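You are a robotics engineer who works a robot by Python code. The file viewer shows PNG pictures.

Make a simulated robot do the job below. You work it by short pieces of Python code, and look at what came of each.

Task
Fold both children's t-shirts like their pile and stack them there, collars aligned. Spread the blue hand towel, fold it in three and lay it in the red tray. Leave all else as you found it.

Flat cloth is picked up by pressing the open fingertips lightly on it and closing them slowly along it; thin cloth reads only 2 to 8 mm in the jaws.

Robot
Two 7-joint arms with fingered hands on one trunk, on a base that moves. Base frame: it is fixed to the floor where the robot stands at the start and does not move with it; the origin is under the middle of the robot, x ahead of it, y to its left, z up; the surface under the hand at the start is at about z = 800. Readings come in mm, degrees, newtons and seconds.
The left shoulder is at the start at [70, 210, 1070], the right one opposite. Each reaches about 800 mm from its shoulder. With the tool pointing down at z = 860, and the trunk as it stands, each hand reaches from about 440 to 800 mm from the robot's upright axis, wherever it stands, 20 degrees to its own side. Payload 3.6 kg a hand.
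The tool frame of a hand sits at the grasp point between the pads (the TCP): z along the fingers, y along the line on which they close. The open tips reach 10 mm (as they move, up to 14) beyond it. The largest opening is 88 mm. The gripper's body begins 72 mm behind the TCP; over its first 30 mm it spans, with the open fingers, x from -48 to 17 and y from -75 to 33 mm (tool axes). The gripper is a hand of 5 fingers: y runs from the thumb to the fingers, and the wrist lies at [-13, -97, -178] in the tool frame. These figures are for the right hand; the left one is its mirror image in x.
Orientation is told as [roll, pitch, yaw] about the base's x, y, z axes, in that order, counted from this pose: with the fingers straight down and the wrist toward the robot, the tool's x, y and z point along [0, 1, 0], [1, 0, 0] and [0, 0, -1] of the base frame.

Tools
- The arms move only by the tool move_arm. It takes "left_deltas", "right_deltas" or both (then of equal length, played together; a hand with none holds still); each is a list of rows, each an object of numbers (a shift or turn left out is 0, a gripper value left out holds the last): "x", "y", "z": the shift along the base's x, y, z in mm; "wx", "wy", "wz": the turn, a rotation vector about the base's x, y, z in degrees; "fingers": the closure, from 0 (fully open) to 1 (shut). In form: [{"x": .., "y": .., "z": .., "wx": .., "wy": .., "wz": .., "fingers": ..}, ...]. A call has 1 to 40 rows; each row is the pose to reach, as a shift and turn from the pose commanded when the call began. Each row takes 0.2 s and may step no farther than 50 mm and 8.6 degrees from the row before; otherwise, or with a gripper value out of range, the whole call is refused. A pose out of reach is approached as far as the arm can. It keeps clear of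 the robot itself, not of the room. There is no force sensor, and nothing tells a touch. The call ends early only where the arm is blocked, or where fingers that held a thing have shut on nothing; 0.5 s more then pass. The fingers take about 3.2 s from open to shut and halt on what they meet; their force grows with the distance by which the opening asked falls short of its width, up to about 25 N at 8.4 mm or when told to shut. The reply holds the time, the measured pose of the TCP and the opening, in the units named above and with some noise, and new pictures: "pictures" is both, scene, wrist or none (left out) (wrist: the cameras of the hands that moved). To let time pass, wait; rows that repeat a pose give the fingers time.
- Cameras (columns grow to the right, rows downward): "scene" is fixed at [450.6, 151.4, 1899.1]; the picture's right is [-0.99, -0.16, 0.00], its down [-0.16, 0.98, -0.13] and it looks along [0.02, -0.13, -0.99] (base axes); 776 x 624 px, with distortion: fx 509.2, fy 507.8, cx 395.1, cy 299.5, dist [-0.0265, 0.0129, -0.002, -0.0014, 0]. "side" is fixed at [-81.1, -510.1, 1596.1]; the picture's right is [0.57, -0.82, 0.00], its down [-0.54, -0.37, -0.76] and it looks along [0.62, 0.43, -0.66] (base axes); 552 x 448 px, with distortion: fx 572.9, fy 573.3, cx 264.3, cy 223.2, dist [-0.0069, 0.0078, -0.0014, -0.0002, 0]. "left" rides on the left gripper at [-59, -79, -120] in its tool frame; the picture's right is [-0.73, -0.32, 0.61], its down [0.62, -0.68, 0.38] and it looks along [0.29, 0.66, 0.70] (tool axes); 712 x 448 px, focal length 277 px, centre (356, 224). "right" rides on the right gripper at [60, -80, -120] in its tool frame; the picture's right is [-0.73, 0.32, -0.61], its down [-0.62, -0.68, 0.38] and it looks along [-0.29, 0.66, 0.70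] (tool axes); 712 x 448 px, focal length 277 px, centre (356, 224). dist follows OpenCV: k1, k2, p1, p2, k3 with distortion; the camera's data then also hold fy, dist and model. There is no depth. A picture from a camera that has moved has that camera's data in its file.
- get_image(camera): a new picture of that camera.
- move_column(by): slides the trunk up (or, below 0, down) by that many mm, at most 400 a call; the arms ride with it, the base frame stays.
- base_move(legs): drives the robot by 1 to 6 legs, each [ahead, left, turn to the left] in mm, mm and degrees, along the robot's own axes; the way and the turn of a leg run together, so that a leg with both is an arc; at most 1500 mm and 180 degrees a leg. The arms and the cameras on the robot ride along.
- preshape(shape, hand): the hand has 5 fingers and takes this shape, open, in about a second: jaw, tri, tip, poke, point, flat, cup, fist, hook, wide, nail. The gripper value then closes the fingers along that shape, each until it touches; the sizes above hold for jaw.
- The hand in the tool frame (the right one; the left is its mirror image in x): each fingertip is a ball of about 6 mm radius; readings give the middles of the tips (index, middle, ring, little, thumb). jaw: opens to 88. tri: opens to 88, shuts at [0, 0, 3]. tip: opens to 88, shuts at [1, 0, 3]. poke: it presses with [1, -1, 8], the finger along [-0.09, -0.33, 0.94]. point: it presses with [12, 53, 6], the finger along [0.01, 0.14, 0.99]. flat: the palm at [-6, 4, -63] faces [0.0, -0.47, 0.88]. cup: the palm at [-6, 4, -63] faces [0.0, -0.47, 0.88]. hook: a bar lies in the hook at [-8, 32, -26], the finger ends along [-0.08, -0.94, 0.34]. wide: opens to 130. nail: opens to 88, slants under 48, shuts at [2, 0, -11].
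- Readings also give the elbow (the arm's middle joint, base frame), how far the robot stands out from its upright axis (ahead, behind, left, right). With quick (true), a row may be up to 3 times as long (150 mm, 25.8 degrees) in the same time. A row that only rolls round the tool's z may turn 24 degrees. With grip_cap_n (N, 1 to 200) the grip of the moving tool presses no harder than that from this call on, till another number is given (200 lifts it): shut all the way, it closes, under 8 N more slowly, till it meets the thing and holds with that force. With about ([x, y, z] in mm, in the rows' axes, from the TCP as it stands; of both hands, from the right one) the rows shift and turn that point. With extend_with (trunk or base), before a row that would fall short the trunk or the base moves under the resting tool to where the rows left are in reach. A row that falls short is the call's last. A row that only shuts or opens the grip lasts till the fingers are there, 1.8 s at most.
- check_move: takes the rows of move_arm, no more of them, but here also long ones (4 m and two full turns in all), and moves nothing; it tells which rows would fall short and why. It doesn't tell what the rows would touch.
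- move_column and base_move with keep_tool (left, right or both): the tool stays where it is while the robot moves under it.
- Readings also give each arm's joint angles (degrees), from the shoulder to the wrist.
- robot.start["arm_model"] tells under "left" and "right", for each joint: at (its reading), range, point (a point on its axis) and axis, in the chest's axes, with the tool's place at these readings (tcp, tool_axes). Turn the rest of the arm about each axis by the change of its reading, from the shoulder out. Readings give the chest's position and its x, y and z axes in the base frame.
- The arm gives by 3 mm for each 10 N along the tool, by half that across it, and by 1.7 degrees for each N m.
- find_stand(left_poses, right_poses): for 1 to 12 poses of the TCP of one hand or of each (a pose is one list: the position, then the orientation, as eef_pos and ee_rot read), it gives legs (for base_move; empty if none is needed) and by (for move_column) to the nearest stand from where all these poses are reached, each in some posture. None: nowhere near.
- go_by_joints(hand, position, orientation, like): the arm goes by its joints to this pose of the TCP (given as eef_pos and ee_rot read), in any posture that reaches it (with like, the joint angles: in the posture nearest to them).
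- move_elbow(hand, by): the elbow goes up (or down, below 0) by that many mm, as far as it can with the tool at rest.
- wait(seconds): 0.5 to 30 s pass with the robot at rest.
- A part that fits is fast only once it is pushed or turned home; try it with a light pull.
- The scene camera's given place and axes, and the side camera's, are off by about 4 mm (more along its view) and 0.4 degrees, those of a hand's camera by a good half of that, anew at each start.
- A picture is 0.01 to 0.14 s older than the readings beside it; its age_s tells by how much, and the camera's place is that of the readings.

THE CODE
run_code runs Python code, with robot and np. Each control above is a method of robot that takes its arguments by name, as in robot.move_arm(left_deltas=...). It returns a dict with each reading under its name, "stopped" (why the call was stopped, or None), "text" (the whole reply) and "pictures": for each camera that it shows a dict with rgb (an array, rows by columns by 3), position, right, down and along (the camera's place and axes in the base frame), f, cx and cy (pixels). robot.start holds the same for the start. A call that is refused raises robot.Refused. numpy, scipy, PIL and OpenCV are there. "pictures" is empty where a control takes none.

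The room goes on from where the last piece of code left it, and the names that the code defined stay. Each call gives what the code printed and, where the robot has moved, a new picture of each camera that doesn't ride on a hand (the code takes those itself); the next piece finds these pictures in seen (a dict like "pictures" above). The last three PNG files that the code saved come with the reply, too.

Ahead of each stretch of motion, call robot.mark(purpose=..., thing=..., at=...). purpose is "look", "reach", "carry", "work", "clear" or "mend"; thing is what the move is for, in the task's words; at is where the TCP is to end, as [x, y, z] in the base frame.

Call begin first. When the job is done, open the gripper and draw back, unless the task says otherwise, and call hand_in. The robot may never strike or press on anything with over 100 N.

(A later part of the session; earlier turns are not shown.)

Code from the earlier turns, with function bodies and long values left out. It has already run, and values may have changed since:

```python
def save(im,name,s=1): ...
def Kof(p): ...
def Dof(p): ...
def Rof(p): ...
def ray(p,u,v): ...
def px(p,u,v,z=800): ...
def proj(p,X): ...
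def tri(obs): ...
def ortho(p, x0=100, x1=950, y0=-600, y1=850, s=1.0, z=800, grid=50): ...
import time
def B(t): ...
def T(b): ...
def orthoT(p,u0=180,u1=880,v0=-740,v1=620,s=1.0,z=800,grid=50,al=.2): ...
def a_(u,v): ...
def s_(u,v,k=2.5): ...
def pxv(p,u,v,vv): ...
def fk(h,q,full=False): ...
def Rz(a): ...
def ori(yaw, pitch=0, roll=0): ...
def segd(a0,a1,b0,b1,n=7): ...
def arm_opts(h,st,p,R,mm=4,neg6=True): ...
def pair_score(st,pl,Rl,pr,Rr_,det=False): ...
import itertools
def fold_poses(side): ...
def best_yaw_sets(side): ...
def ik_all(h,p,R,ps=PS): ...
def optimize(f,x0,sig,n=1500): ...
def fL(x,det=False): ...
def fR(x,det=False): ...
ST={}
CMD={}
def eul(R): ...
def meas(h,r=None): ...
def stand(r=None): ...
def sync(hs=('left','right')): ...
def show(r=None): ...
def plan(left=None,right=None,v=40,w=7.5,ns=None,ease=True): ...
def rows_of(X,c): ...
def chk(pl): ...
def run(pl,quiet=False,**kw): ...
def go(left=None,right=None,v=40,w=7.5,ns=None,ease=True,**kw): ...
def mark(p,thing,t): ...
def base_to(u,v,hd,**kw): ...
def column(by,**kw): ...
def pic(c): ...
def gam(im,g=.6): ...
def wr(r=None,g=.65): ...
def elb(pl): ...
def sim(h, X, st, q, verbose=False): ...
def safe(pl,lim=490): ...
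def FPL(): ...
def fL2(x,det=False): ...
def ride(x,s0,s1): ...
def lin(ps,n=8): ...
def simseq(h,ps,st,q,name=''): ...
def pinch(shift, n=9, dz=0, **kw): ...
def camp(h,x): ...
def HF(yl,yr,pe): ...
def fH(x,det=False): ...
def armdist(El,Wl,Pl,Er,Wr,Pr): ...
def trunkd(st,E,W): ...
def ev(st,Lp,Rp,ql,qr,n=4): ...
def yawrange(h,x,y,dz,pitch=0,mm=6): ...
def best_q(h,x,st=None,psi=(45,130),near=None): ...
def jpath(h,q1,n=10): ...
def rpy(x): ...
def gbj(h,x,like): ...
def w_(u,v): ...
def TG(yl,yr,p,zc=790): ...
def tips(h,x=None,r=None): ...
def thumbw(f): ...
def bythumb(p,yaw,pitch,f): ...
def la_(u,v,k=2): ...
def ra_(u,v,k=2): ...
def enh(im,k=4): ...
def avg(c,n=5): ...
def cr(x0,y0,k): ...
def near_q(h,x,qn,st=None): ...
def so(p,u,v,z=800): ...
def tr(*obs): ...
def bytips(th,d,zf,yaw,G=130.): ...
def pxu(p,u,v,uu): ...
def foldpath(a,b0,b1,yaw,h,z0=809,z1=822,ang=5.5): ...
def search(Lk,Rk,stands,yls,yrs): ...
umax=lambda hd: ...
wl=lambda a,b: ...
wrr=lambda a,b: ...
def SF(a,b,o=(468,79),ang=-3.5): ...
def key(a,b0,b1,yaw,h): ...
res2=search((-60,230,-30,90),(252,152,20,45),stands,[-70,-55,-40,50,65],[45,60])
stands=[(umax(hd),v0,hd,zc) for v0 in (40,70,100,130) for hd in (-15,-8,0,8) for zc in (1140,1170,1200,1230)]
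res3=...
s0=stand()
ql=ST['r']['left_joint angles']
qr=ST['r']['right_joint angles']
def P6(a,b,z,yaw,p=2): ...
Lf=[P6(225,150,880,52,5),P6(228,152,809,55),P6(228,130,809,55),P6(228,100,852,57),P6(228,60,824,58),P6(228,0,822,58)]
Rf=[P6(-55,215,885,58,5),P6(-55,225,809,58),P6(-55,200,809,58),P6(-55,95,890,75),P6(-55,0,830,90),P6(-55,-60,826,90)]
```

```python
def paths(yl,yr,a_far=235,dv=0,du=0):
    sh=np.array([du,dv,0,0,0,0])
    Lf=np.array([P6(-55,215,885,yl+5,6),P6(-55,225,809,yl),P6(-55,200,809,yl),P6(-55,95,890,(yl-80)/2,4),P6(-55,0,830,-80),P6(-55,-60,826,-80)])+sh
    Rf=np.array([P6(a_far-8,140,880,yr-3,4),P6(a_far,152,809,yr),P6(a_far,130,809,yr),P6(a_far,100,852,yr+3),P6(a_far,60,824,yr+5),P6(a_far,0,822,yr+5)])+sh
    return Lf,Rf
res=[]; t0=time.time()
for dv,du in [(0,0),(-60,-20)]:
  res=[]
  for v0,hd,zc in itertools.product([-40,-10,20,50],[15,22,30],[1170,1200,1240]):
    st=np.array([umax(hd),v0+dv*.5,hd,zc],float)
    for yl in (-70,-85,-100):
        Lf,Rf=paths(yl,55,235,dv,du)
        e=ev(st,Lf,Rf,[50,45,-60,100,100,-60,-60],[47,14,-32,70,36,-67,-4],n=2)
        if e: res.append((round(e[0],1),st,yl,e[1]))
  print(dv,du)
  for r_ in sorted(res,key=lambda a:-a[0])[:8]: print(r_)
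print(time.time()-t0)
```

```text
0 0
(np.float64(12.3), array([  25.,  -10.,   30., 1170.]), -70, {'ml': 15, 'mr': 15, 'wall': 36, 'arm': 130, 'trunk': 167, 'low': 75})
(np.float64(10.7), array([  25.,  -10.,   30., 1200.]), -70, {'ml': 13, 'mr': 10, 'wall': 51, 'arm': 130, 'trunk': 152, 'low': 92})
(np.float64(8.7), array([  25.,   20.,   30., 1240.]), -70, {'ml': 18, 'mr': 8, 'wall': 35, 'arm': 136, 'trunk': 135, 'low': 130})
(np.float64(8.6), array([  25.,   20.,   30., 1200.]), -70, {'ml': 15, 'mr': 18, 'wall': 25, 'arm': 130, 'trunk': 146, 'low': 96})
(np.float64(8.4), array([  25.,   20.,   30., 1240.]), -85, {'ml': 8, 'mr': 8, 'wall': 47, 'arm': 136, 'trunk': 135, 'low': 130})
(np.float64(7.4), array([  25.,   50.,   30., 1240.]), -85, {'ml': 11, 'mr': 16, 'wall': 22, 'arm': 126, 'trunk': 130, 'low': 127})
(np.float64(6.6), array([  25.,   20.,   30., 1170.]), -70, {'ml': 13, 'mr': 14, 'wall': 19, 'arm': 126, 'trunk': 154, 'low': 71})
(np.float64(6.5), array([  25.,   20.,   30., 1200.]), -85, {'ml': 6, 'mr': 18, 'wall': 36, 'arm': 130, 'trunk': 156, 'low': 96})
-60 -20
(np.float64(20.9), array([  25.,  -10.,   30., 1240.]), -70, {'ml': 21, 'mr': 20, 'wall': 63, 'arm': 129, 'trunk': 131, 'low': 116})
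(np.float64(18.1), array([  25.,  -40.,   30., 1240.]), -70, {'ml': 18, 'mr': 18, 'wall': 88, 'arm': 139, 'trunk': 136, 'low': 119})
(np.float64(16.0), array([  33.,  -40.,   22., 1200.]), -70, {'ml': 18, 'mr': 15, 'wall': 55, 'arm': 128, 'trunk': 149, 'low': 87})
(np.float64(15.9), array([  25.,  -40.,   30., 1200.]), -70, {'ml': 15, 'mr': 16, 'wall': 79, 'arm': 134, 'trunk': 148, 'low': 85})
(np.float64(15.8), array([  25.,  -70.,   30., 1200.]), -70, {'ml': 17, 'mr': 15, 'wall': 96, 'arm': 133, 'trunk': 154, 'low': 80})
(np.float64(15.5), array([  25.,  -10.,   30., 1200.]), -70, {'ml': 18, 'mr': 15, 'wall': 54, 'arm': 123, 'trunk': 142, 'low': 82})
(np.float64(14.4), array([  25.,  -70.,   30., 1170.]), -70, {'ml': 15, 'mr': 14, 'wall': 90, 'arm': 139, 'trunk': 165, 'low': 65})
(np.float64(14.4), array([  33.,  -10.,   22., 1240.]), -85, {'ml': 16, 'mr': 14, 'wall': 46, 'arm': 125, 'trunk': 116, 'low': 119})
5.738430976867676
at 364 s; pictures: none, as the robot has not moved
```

```python
S3=np.array([25,0,30,1200.]); s0=stand()
lw=[450,235,900,-62,8,0]; rw=[650,40,900,50,6,0]
e=ev(s0,[CMD['left'],[600,190,895,-63,5,0],lw],[CMD['right'],[510,20,890,54,5,0],rw],ql,qr,n=6); print(e)
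q1,q2=e[2],e[3]
for t in np.linspace(0,1,7):
    st=s0*(1-t)+S3*t; e=ev(st,[lw,lw],[rw,rw],q1,q2,n=2); q1,q2=e[2],e[3]; print(st.round(),e[1],q1.round(),q2.round())
Lf,Rf=paths(-70,55); print(ev(S3,[lw]+list(Lf),[rw]+list(Rf),q1,q2,n=3))
print({k:v for k,v in ST['r'].items() if 'out' in k or 'stand' in k})
```

```text
(np.float64(-1.5921104186134205), {'ml': 11, 'mr': 18, 'wall': -4, 'arm': 105, 'trunk': 121, 'low': 103}, array([  3.59485568, 100.88177384, -40.78407122, 126.69030237, 118.08686633, -13.26937779, -51.01124038]), array([ 62.25160687,  -3.29068755, -64.29740216,  53.44395023,  63.1220318 , -51.32355773, -16.54197576]))
[  39.   18.  -12. 1199.] {'ml': 17, 'mr': 19, 'wall': -4, 'arm': 266, 'trunk': 163, 'low': 179} [  4. 101. -41. 127. 118. -13. -51.] [ 62.  -3. -64.  53.  63. -51. -17.]
[  37.   15.   -5. 1200.] {'ml': 21, 'mr': 27, 'wall': -17, 'arm': 266, 'trunk': 170, 'low': 164} [ 10.  83. -33. 123.  95. -34. -34.] [ 59.   7. -61.  64.  59. -53. -10.]
[  34.   12.    2. 1200.] {'ml': 26, 'mr': 25, 'wall': -2, 'arm': 266, 'trunk': 179, 'low': 152} [ 21.  67. -36. 117.  88. -49. -34.] [ 56.  17. -57.  73.  55. -55.  -5.]
[  32.    9.    9. 1200.] {'ml': 21, 'mr': 23, 'wall': 20, 'arm': 266, 'trunk': 190, 'low': 143} [ 29.  54. -39. 112.  84. -59. -36.] [ 51.  26. -52.  81.  53. -57.  -1.]
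[  30.    6.   16. 1200.] {'ml': 17, 'mr': 25, 'wall': 40, 'arm': 266, 'trunk': 210, 'low': 134} [ 37.  43. -45. 105.  83. -64. -38.] [ 48.  37. -51.  88.  54. -55.   5.]
[  27.    3.   23. 1200.] {'ml': 12, 'mr': 27, 'wall': 64, 'arm': 266, 'trunk': 194, 'low': 123} [ 42.  33. -48.  97.  81. -68. -42.] [ 44.  47. -49.  95.  54. -53.  10.]
[  25.    0.   30. 1200.] {'ml': 12, 'mr': 30, 'wall': 78, 'arm': 266, 'trunk': 183, 'low': 132} [ 49.  24. -55.  89.  83. -68. -46.] [ 37.  58. -44. 100.  55. -50.  14.]
(np.float64(10.026118536368244), {'ml': 10, 'mr': 13, 'wall': 52, 'arm': 166, 'trunk': 139, 'low': 123}, array([ 52.07953564,   3.67302488, -82.49365193,  85.27833163,  74.37493867, -58.2225032 , -37.53998467]), array([ 41.5713591 ,  39.77241454, -41.76552551,  67.7371617 ,  66.75001038, -49.99843516, -21.90157414]))
{"left joints allow a turn about the tool's z of": [30.0, -70.0], "right joints allow a turn about the tool's z of": [30.0, -120.0], 'stands out': [690.0, 270.0, 390.0, 280.0]}
at 364 s; pictures: none, as the robot has not moved
```

```python
lw=[530,190,905,-55,6,0]; rw=[630,-10,905,52,6,0]
e=ev(s0,[CMD['left'],[630,185,895,-60,4,0],lw],[CMD['right'],[500,10,890,55,5,0],rw],ql,qr,n=6); print(e)
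q1,q2=e[2],e[3]; worst=99
for t in np.linspace(0,1,7):
    st=s0*(1-t)+S3*t; e=ev(st,[lw,lw],[rw,rw],q1,q2,n=2); q1,q2=e[2],e[3]; print(st.round(),e[1],q1.round(),q2.round()); worst=min(worst,e[0])
print(ev(S3,[lw]+list(Lf),[rw]+list(Rf),q1,q2,n=3))
pl=plan(left=[[630,185,895,-60,4,0,.72],lw+[.7]],right=[[500,10,890,55,5,0,.78],rw+[.76]],v=40)
if safe(pl) and worst>6:
    mark('reach','orange t-shirt',lw); run(pl); r=base_to(*S3[:3],keep_tool='both'); print(r['stopped'])
    pS=avg('scene',4); save(orthoT(pS,200,850,-250,420,1.7),'a.png')
```

```text
(np.float64(11.85585640789283), {'ml': 11, 'mr': 18, 'wall': 53, 'arm': 105, 'trunk': 121, 'low': 103}, array([  0.60823275,  54.13433985,  -3.8222422 , 117.81126327,  69.8104044 , -62.75967273, -19.47530054]), array([ 59.14526035,   6.81852269, -61.77801753,  66.45552874,  64.35840982, -55.55803275, -17.72993391]))
[  39.   18.  -12. 1199.] {'ml': 18, 'mr': 25, 'wall': 53, 'arm': 248, 'trunk': 169, 'low': 128} [  1.  54.  -4. 118.  70. -63. -19.] [ 59.   7. -62.  66.  64. -56. -18.]
[  37.   15.   -5. 1200.] {'ml': 14, 'mr': 23, 'wall': 67, 'arm': 248, 'trunk': 178, 'low': 113} [ 16.  48. -17. 112.  68. -67. -22.] [ 56.  16. -58.  75.  61. -57. -13.]
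[  34.   12.    2. 1200.] {'ml': 10, 'mr': 22, 'wall': 85, 'arm': 248, 'trunk': 189, 'low': 101} [ 26.  39. -26. 106.  66. -70. -25.] [ 51.  25. -53.  83.  59. -58.  -9.]
[  32.    9.    9. 1200.] {'ml': 11, 'mr': 24, 'wall': 92, 'arm': 248, 'trunk': 190, 'low': 109} [ 36.  33. -37.  99.  67. -69. -27.] [ 49.  36. -52.  90.  59. -56.  -3.]
[  30.    6.   16. 1200.] {'ml': 12, 'mr': 27, 'wall': 102, 'arm': 248, 'trunk': 180, 'low': 119} [ 44.  26. -45.  91.  69. -68. -30.] [ 45.  47. -51.  96.  60. -53.   2.]
[  27.    3.   23. 1200.] {'ml': 13, 'mr': 30, 'wall': 117, 'arm': 248, 'trunk': 170, 'low': 131} [ 50.  18. -51.  82.  71. -67. -34.] [ 39.  57. -46. 102.  61. -50.   6.]
[  25.    0.   30. 1200.] {'ml': 14, 'mr': 37, 'wall': 136, 'arm': 248, 'trunk': 162, 'low': 145} [ 54.   8. -56.  72.  73. -67. -40.] [ 35.  70. -48. 107.  63. -42.  13.]
(np.float64(12.812089779303705), {'ml': 12, 'mr': 13, 'wall': 42, 'arm': 170, 'trunk': 150, 'low': 137}, array([ 56.04924134,   4.02847258, -87.25416849,  85.27833163,  78.04880609, -54.19352544, -36.35055818]), array([ 44.64868435,  42.07497314, -48.81209042,  67.7371617 ,  70.58327921, -46.81919998, -20.24170236]))
left margin 13.0 elbow v 296.0 484.0 z 1019.0 wrist u/v 657.0 194.0 291.0 q [ 13.  74. -29. 118.  77. -43. -12.]
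right margin 18.0 elbow v -328.0 -275.0 z 994.0 wrist u/v 569.0 -108.0 -4.0 q [ 62.   8. -67.  66.  68. -52. -16.]
check: 8 rows; every row is in reach
t 366.4 stopped None stand [  38.8   18.5  -12.1 1200.5]
  left [530.5 189.9 904.9 -55.4   6.   -0.1] err [ 0.5 -0.1 -0.1] gap 38.3 q [  2  63 -11 119  73 -54 -16] elb [ 241.  469. 1056.]
  right [630.6  -9.7 904.8  52.    5.7   0.2] err [ 0.6  0.3 -0.2] gap 30.4 q [ 62   9 -68  69  68 -53 -14] elb [ 330. -279. 1066.]
t 372.8 stopped None stand [  24.3    3.    29.6 1200.4]
  left [531.9 187.1 904.3 -55.3   5.9  -0.1] err [0. 0. 0.] gap 38.3 q [ 50   6 -49  74  67 -71 -40] elb [ 194.  351. 1018.]
  right [630.5 -13.9 904.4  51.6   6.2   0.3] err [0. 0. 0.] gap 30.4 q [ 39  73 -54 108  62 -39  16] elb [ 406. -352. 1125.]
None
at 373 s; pictures: scene, side, a.png
```

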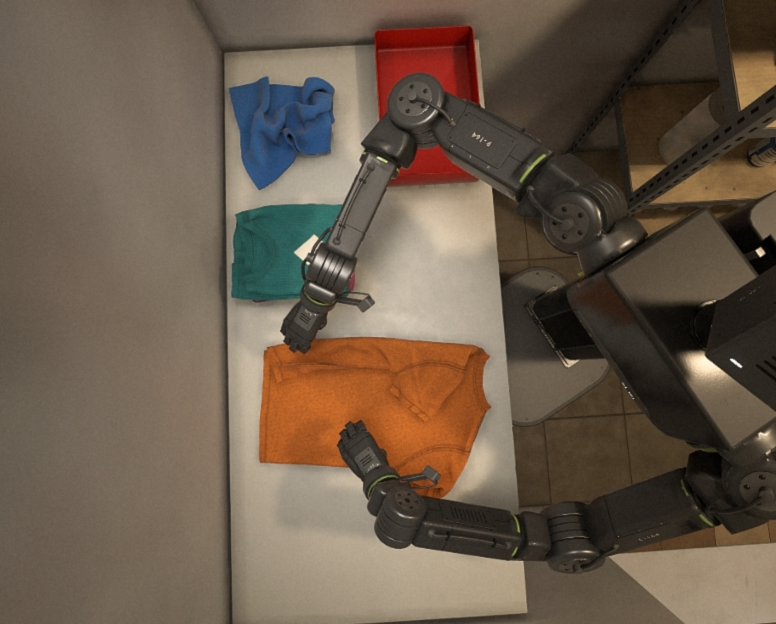

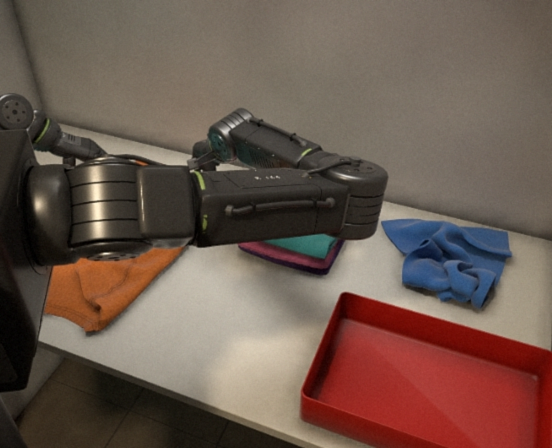

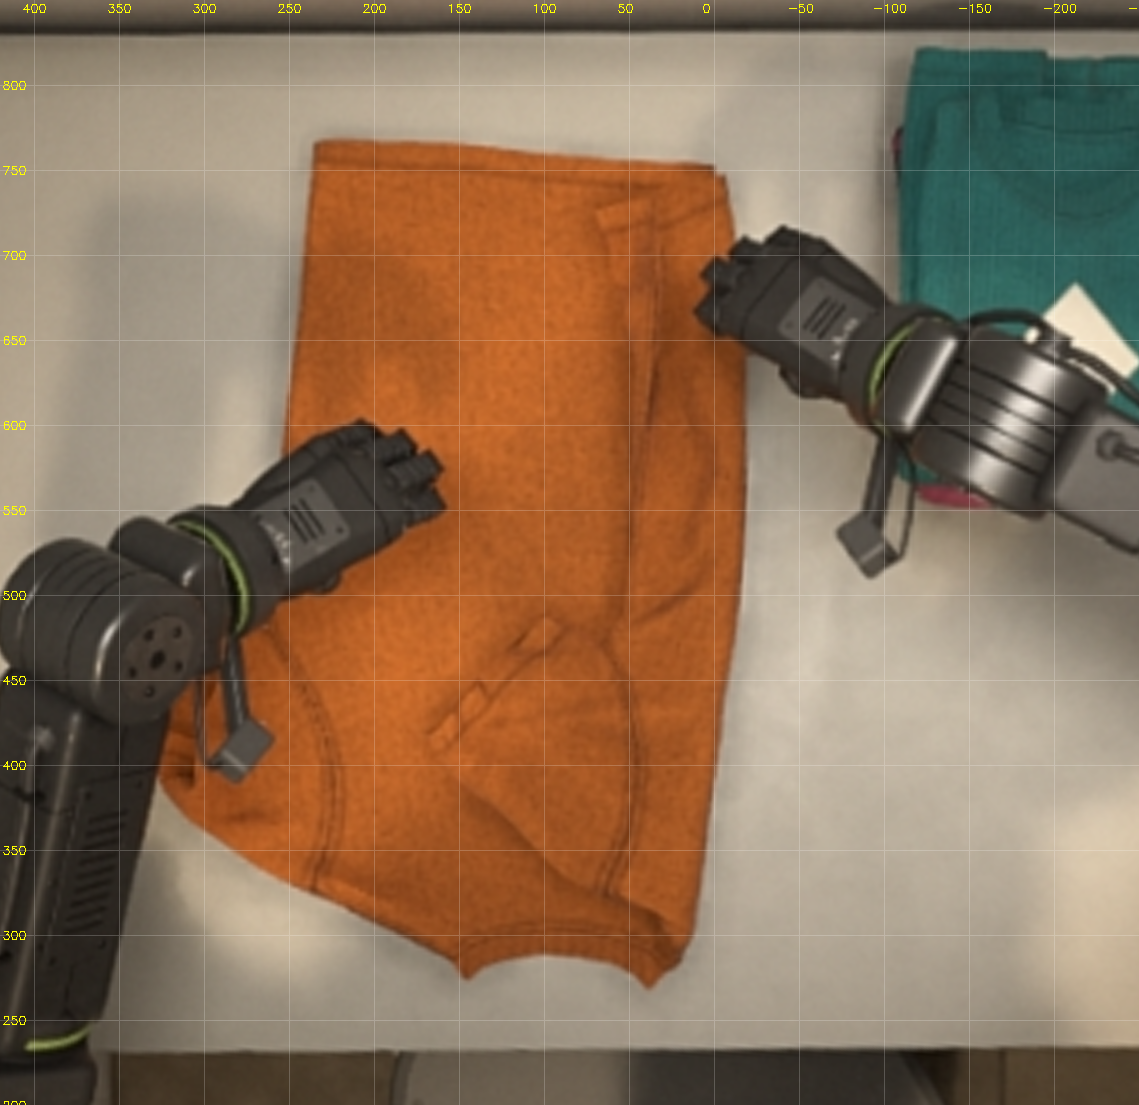

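```python
pl=plan(left=[[470,270,895,-62,7,0,.7],[425,305,875,-68,7,0,.7]],right=[[680,120,895,54,5,0,.76],[712,208,865,57,3,0,.77]],v=38)
if safe(pl):
    mark('reach','orange t-shirt',[425,305,875]); r=run(pl)
    pL=avg('left',4); pR=avg('right',4); pS=avg('scene',4); wr({'pictures':{'left':pL,'right':pR}}); save(orthoT(pS,200,850,-250,420,1.7),'a.png')
```

```text
left margin 10.0 elbow v 359.0 458.0 z 1023.0 wrist u/v 471.0 302.0 419.0 q [ 53.  33. -63.  83.  98. -68. -63.]
right margin 23.0 elbow v -335.0 -98.0 z 1058.0 wrist u/v 665.0 -96.0 112.0 q [ 63.  23. -63.  49.  67. -45.  -8.]
check: 8 rows; every row is in reach
t 375.0 stopped None stand [  24.3    3.    29.6 1199.8]
  left [424.7 305.1 875.6 -68.1   7.    0.1] err [-0.3  0.1  0.6] gap 38.5 q [ 50  33 -59  86  95 -70 -62] elb [  99.  456. 1040.]
  right [711.1 208.9 865.2  57.    3.    0.1] err [-0.9  0.9  0.2] gap 30.1 q [ 60  24 -60  54  62 -47  -5] elb [ 468. -106. 1070.]
at 375 s; pictures: scene, side, w.png, a.png
```

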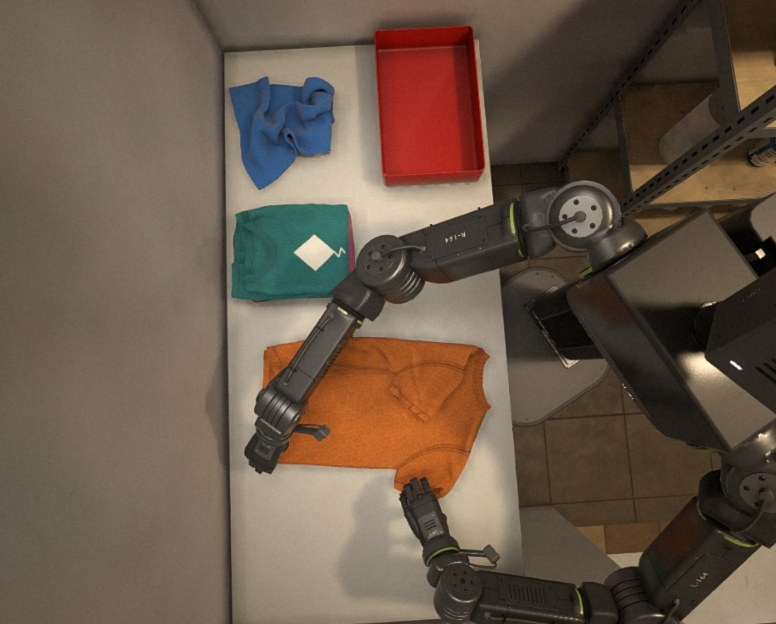

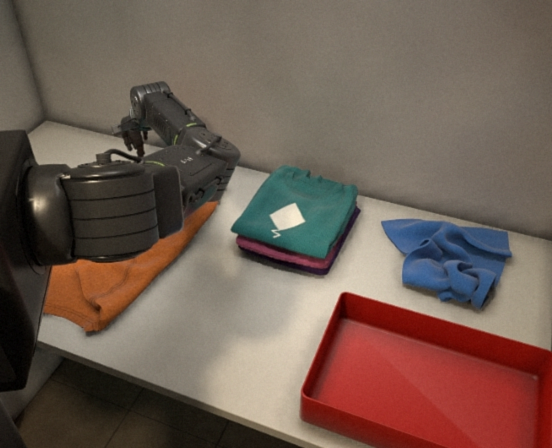

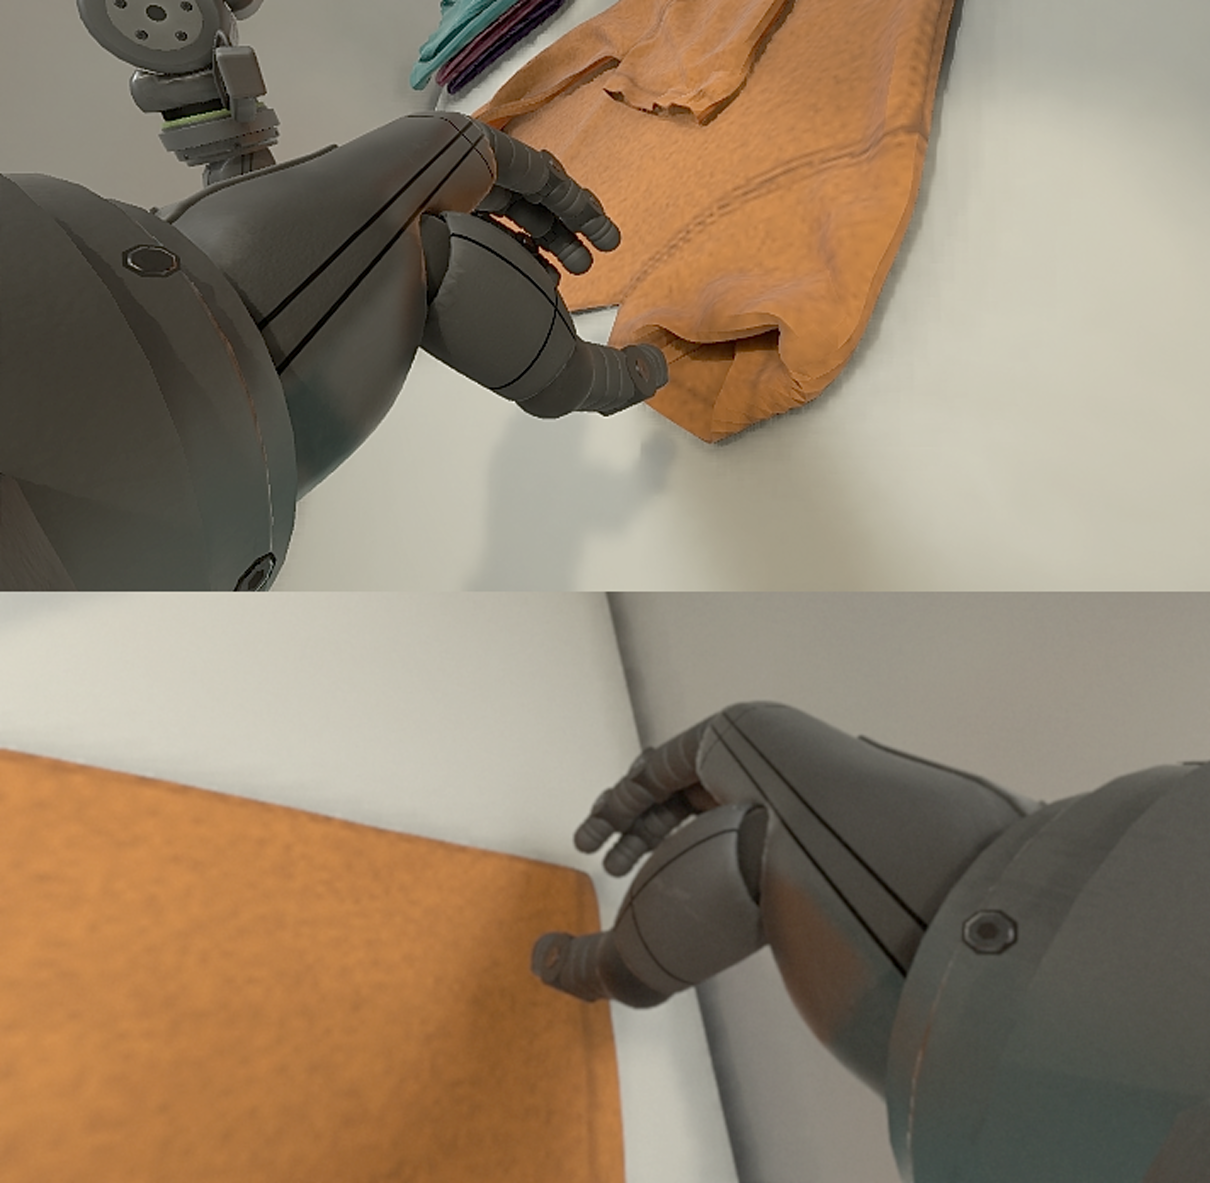

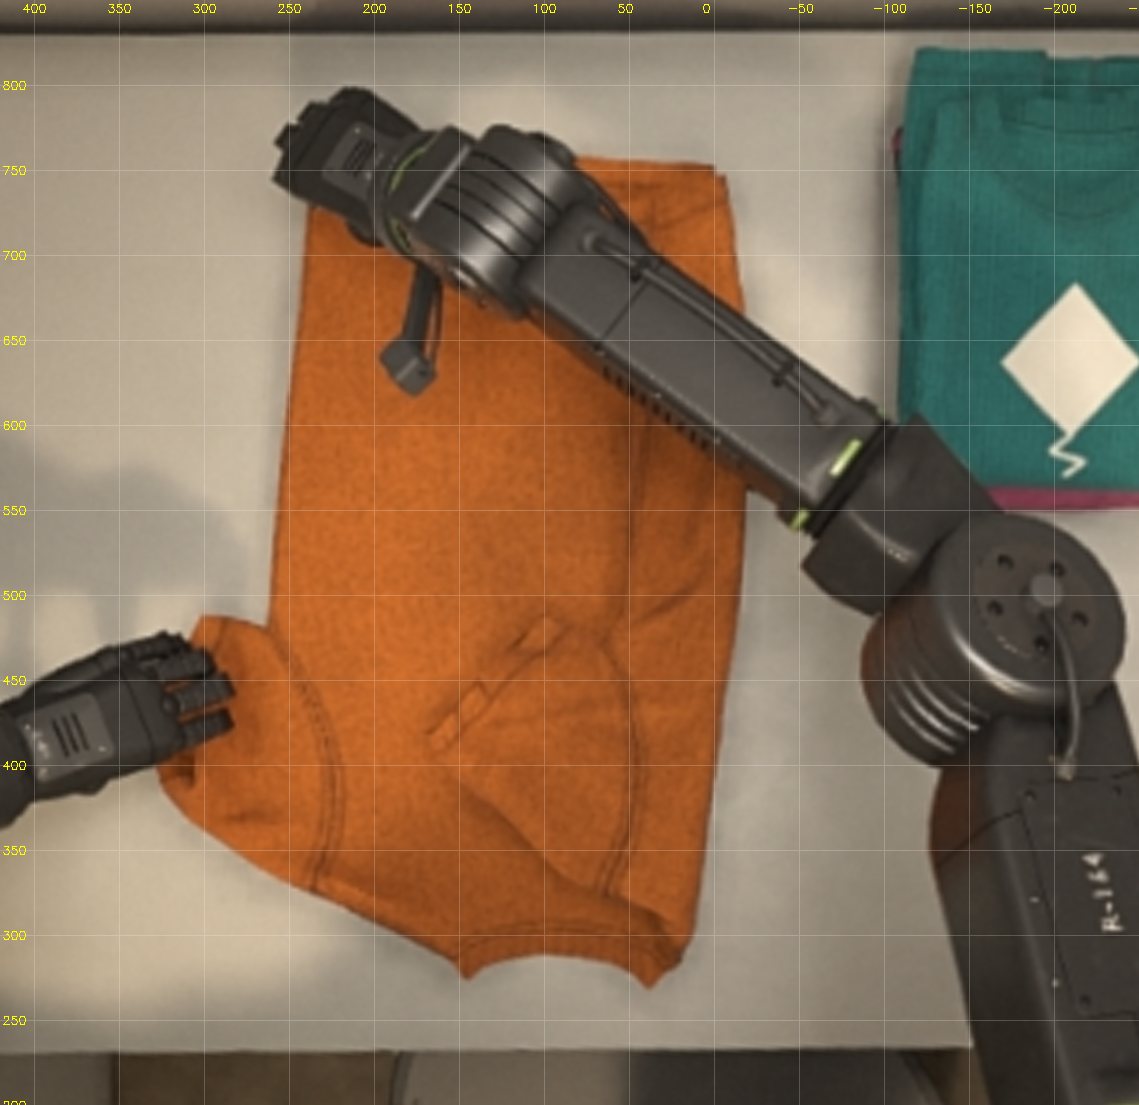

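```python
print('cuff',[T(px(pL,*wl(a,b),803)).round(0)[:2] for a,b in [(712,443),(760,422),(815,400),(850,355),(650,405),(620,308)]])
print('hump',[T(px(pL,*wl(a,b),822)).round(0)[:2] for a,b in [(650,328),(710,343),(778,328),(790,370),(740,285)]])
print('side',[T(px(pR,*wrr(a,b),803)).round(1)[:2] for a,b in [(592,875),(500,856),(400,835),(200,790)]])
save(enh(pL['rgb'][200:390,340:560],5),'b.png')
```

```text
cuff [array([434., 335.]), array([413., 330.]), array([391., 324.]), array([376., 311.]), array([463., 318.]), array([482., 267.])]
hump [array([449., 291.]), array([421., 304.]), array([393., 304.]), array([391., 319.]), array([405., 283.])]
side [array([763.3, 238.9]), array([712. , 244.1]), array([668.9, 248.7]), array([607.3, 256.3])]
at 375 s; pictures: b.png
```

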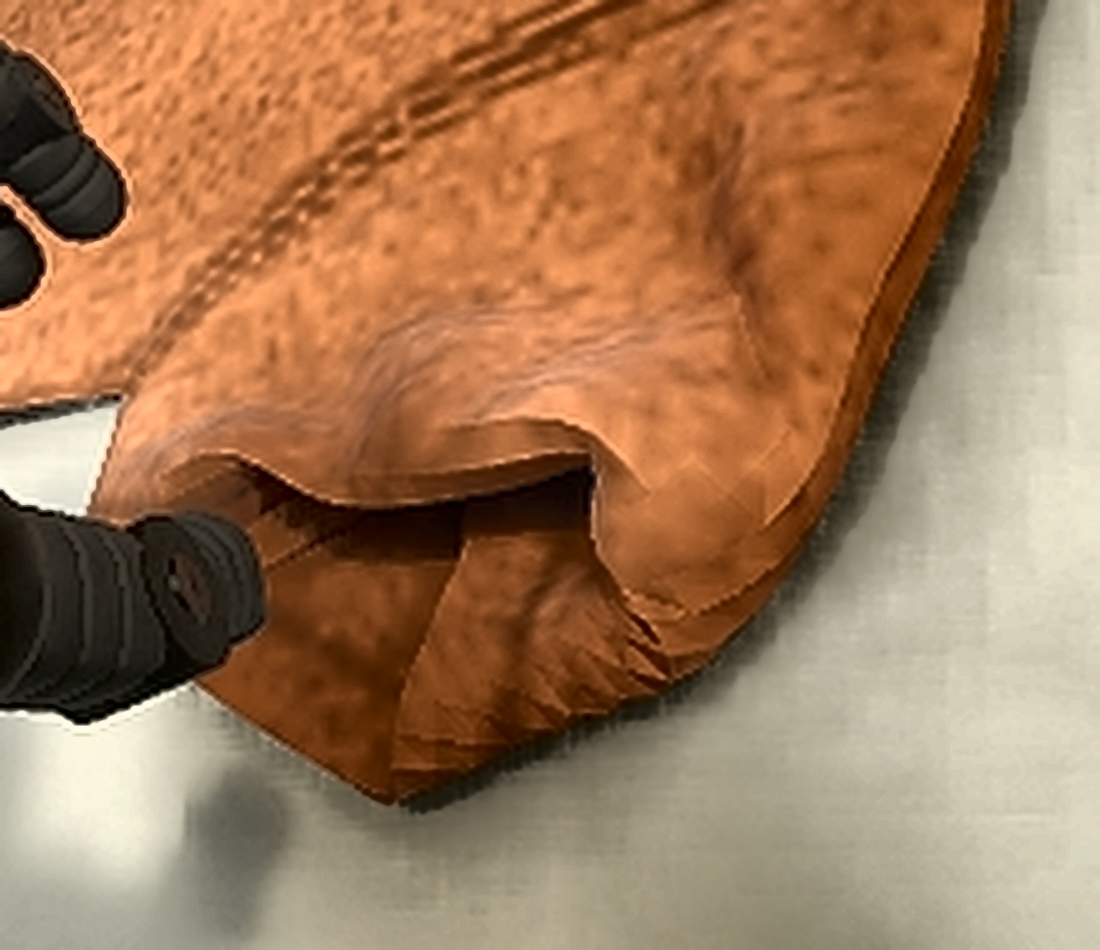

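```python
fl=1-34/130; fr=1-30/130
cl=bythumb([407,324,806],-76,2,fl); cl[2]=809
yr=66; F=np.array([712,240.5]); cr_=np.r_[F-21*np.array([np.cos(np.radians(yr)),np.sin(np.radians(yr))]),808.4,yr,1.5,0,fr]
print(cl.round(1),cr_.round(1))
pl=plan(left=[cl+[2,0,30,3,2,0,0],cl],right=[cr_+[2,-3,26,-3,0,0,0],cr_],v=[28,14])
if safe(pl):
    mark('reach','orange t-shirt',cl); r=run(pl,pictures='wrist'); wr(r); print(tips('left'),tips('right'))
```

```text
[412.5 301.8 809.  -76.    2.    0.    0.7] [703.5 221.3 808.4  66.    1.5   0.    0.8]
left margin 11.0 elbow v 438.0 455.0 z 1029.0 wrist u/v 400.0 405.0 415.0 q [ 50.  29. -65.  75.  93. -70. -73.]
right margin 7.0 elbow v -84.0 -35.0 z 1069.0 wrist u/v 674.0 116.0 123.0 q [ 63.  11. -59.  23.  81. -42. -40.]
check: 5 rows; every row is in reach
t 376.7 stopped None stand [  24.3    3.    29.6 1200.6]
  left [411.5 302.4 811.7 -76.    1.9   0.1] err [-1.   0.6  2.7] gap 33.0 q [ 51  30 -67  78  94 -68 -72] elb [ 112.  445. 1033.]
  right [703.4 222.2 811.6  65.8   1.2   0. ] err [-0.1  0.9  3.2] gap 30.8 q [ 60  13 -57  32  74 -44 -33] elb [ 451.  -51. 1065.]
[[412.2 278.7 808.3]
 [426.2 282.5 809.8]
 [439.6 285.1 812.8]
 [452.6 286.9 823. ]
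 [405.4 324.8 808.7]] [[707.4 244.1 808.8]
 [720.1 238.3 809.4]
 [733.2 232.1 812.6]
 [745.5 228.3 822.8]
 [694.9 201.7 809. ]]
at 377 s; pictures: scene, side, w.png
```

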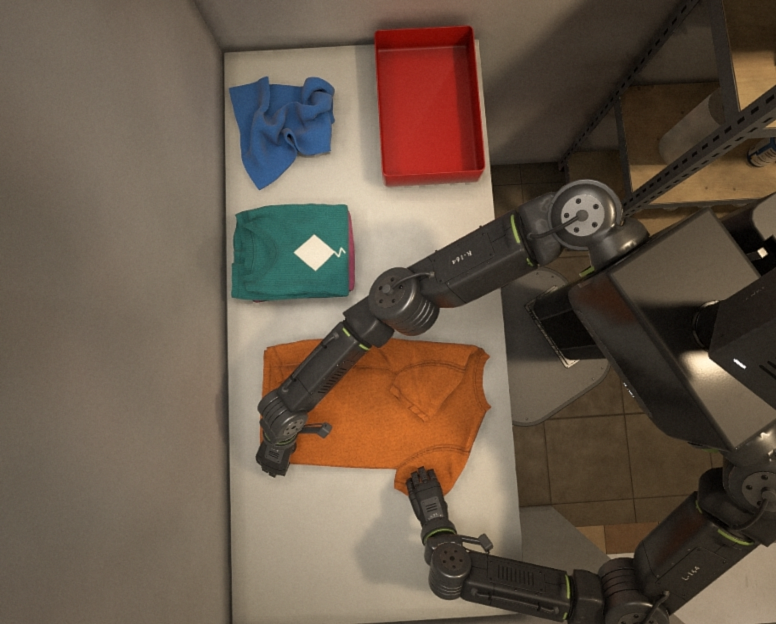

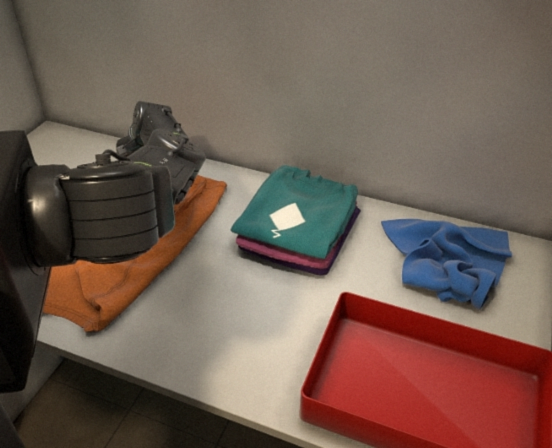

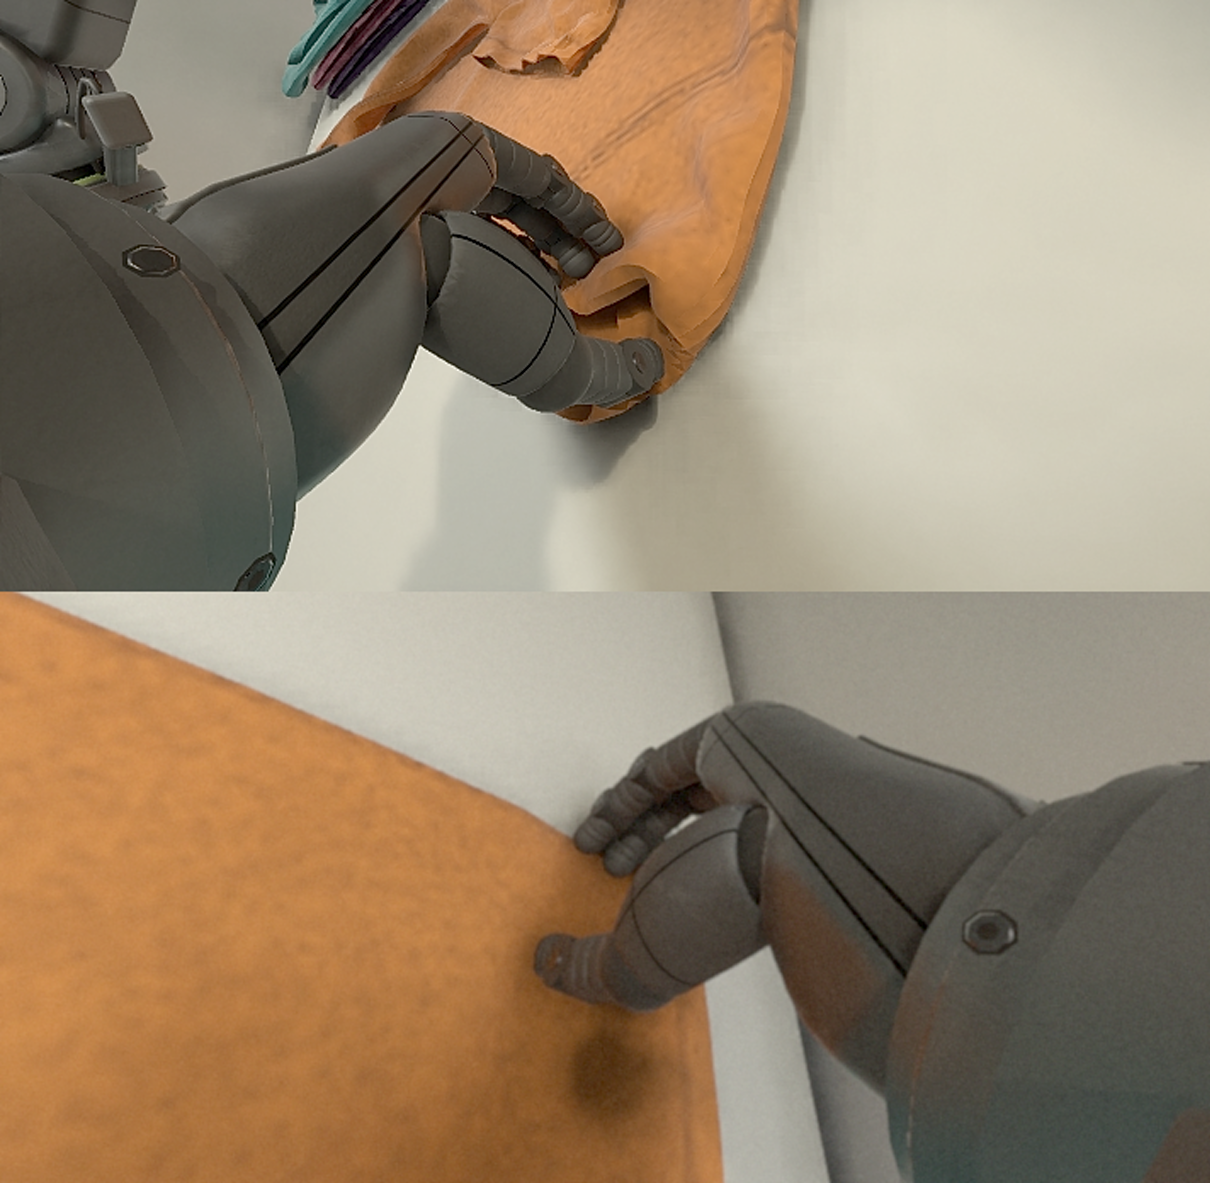

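```python
mark('work','orange t-shirt',[404,116,830])
r=pinch(dict(left=17,right=-18),n=8,grip_cap_n=15)
ok=r['left_finger_gap']>2 and r['right_finger_gap']>2
pl=plan(left=[[415,276,835,-76,3,0,1],[410,205,886,-76,5,0,1],[406,155,876,-75,4,0,1],[404,116,832,-74,3,0,1]],right=[[696,202,822,66,2,0,1],[694,186,848,68,2,0,1],[693,166,848,70,2,0,1],[691,146,826,72,2,0,1]],v=[14,26,24,22])
if ok and safe(pl):
    r=run(pl,pictures='wrist'); wr(r); print(r['left_fingertips'],r['right_fingertips'])
    pS=avg('scene',3); save(orthoT(pS,200,850,-250,420,1.7),'a.png')
```

```text
t 379.4 stopped None stand [  24.3    3.    29.6 1200.4]
  left [416.  285.7 810.6 -76.    2.2   0. ] err [-0.6  0.4  1.6] gap 9.0 q [ 51  29 -68  79  93 -68 -70] elb [ 117.  439. 1030.]
  right [696.4 206.2 810.4  65.9   1.6   0. ] err [0.3 1.3 2. ] gap 6.6 q [ 57  20 -58  44  71 -44 -26] elb [ 455.  -87. 1052.]
left [[-5.5, 10.3, 2.5], [9.5, 9.1, 2.0], [23.3, 5.0, 0.6], [35.9, 6.2, -9.9], [-1.1, -2.5, -0.2]]
right [[5.6, 8.3, 3.0], [-8.9, 8.1, 2.9], [-22.6, 3.5, 0.3], [-35.5, 5.1, -10.0], [1.8, -2.0, 0.5]]
left margin 12.0 elbow v 401.0 445.0 z 1026.0 wrist u/v 404.0 221.0 388.0 q [ 53.  18. -80.  93.  79. -56. -39.]
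right margin 17.0 elbow v -145.0 -78.0 z 1046.0 wrist u/v 671.0 44.0 106.0 q [ 52.  30. -52.  55.  76. -51. -35.]
check: 12 rows; every row is in reach
t 384.3 stopped None stand [  24.3    3.    29.6 1200.1]
  left [403.9 117.1 832.4 -74.2   2.9  -0.1] err [-0.1  1.1  0.4] gap 7.7 q [ 49  18 -76  95  76 -60 -39] elb [ 149.  396. 1011.]
  right [689.7 146.9 825.8  72.    1.9   0.1] err [-1.3  0.9 -0.2] gap 5.3 q [ 53  32 -57  59  77 -48 -31] elb [ 460. -157. 1050.]
[[-5.9, 10.9, 2.2], [8.8, 8.5, 2.1], [22.4, 4.5, 0.2], [36.2, 6.2, -9.5], [-1.7, -3.3, -0.2]] [[6.1, 8.5, 2.8], [-8.8, 6.8, 2.7], [-23.2, 3.1, 0.7], [-35.6, 3.5, -9.9], [1.8, -0.9, -1.0]]
at 384 s; pictures: scene, side, w.png, a.png
```

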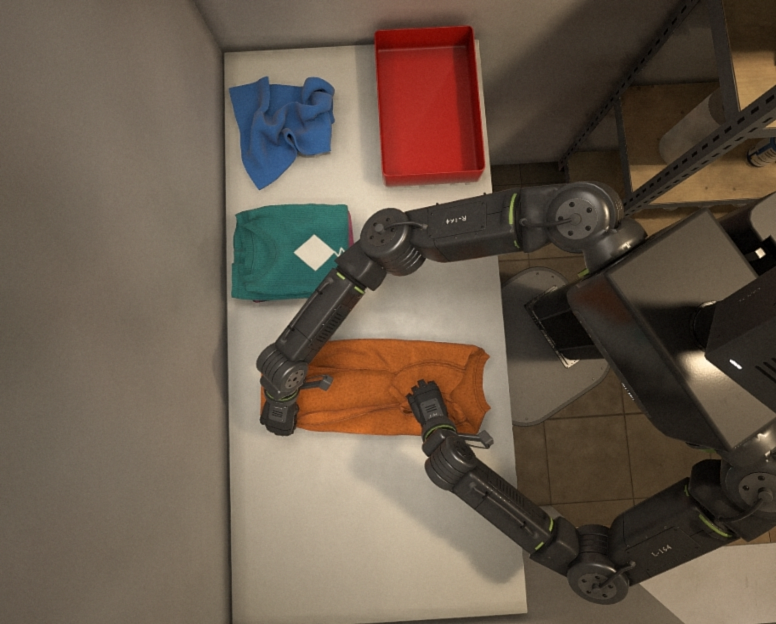

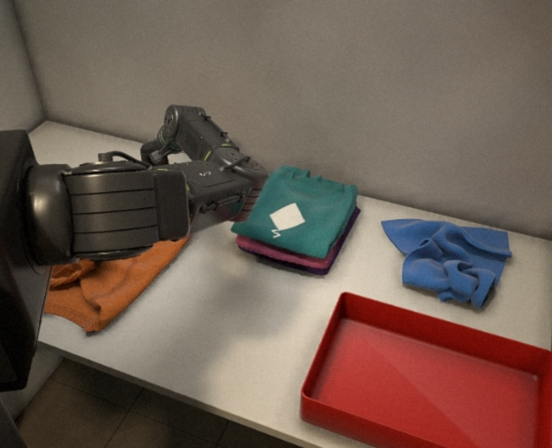

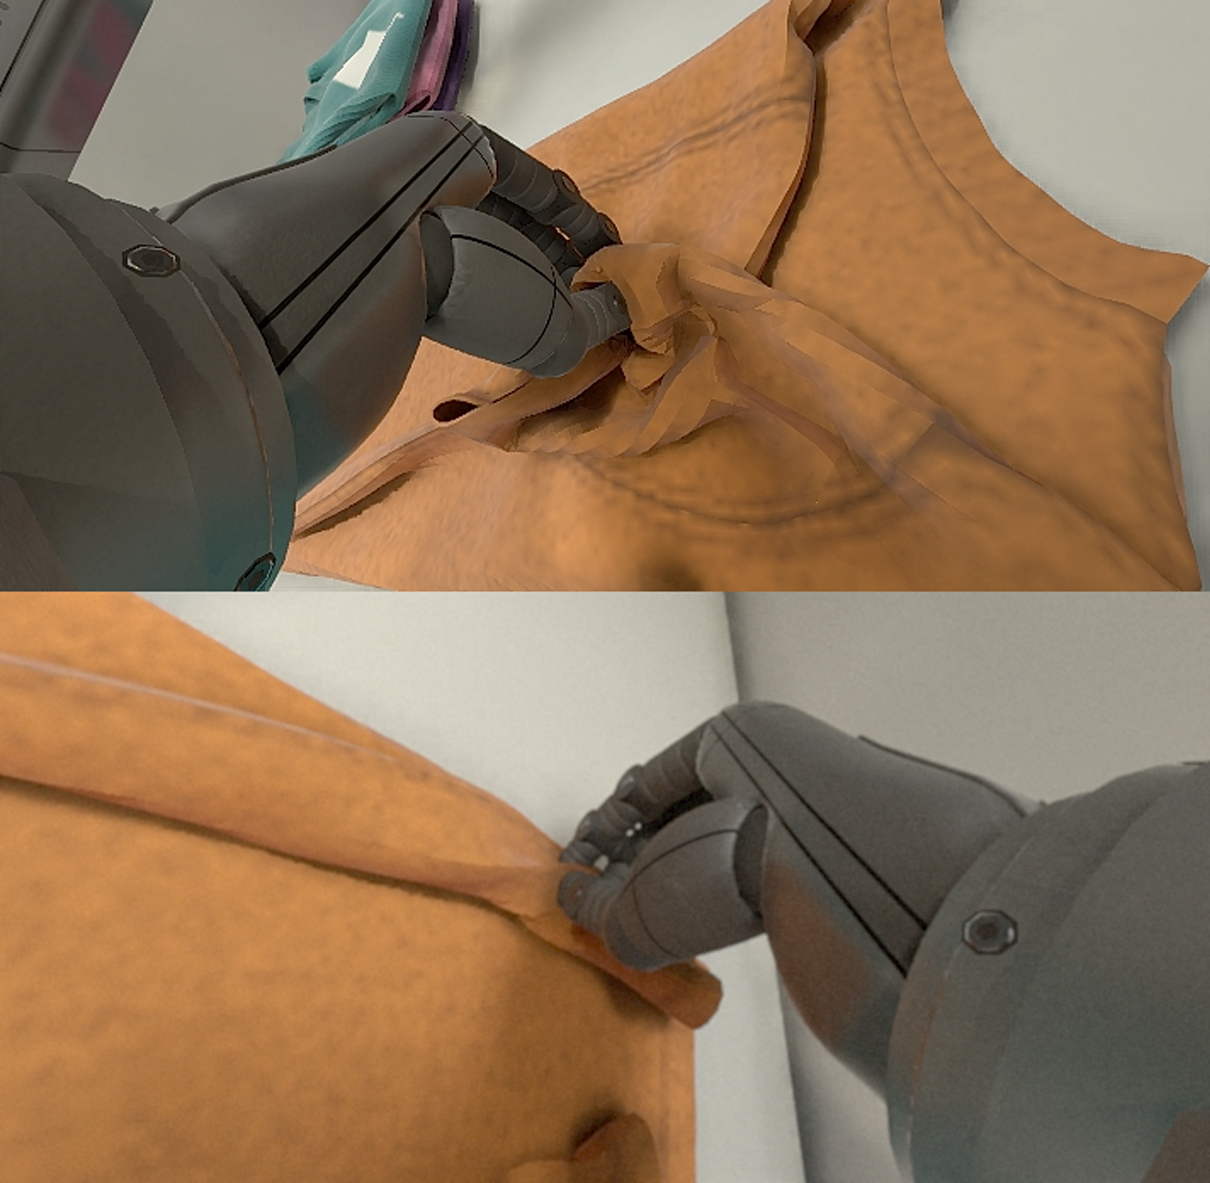

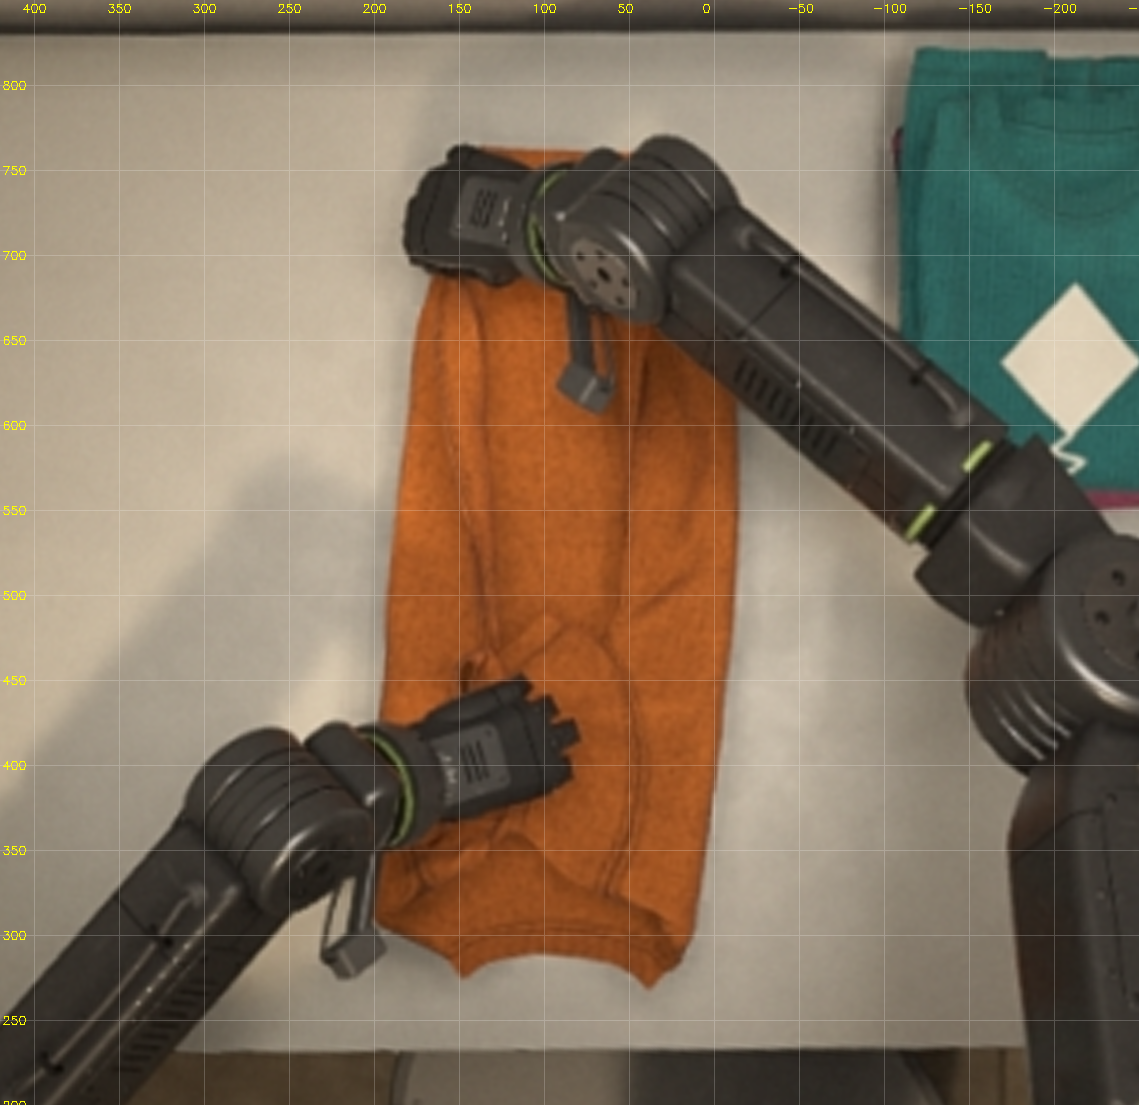

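```python
pl=plan(left=[[404,106,826,-74,3,0,.95],[406,86,823,-78,2,0,.84],[412,40,822,-82,2,0,.84],[410,30,860,-78,3,0,.8]],
        right=[[691,145,823,72,2,0,.86],[690,124,822,72,2,0,.8],[688,84,822,72,2,0,.8],[686,70,855,70,2,0,.78]],ns=[2.5,2.5,2.8,1.7])
if safe(pl):
    r=run(pl,pictures='wrist'); wr(r)
    pS=avg('scene',3); save(orthoT(pS,200,850,-250,420,1.7),'a.png')
```

```text
left margin 21.0 elbow v 338.0 391.0 z 1007.0 wrist u/v 410.0 136.0 220.0 q [ 54.   6. -80.  91.  74. -60. -32.]
right margin 26.0 elbow v -226.0 -148.0 z 1045.0 wrist u/v 671.0 -31.0 44.0 q [ 47.  44. -49.  72.  78. -53. -30.]
check: 11 rows; every row is in reach
t 386.9 stopped None stand [  24.3    3.    29.6 1200.1]
  left [409.7  31.  859.7 -78.2   2.9  -0.1] err [-0.3  1.  -0.3] gap 26.4 q [ 51   6 -78  93  72 -63 -32] elb [ 193.  345. 1013.]
  right [685.1  70.6 855.4  69.9   2.1   0.1] err [-0.9  0.6  0.4] gap 26.6 q [ 48  47 -53  75  79 -50 -27] elb [ 451. -235. 1062.]
at 387 s; pictures: scene, side, w.png, a.png
```

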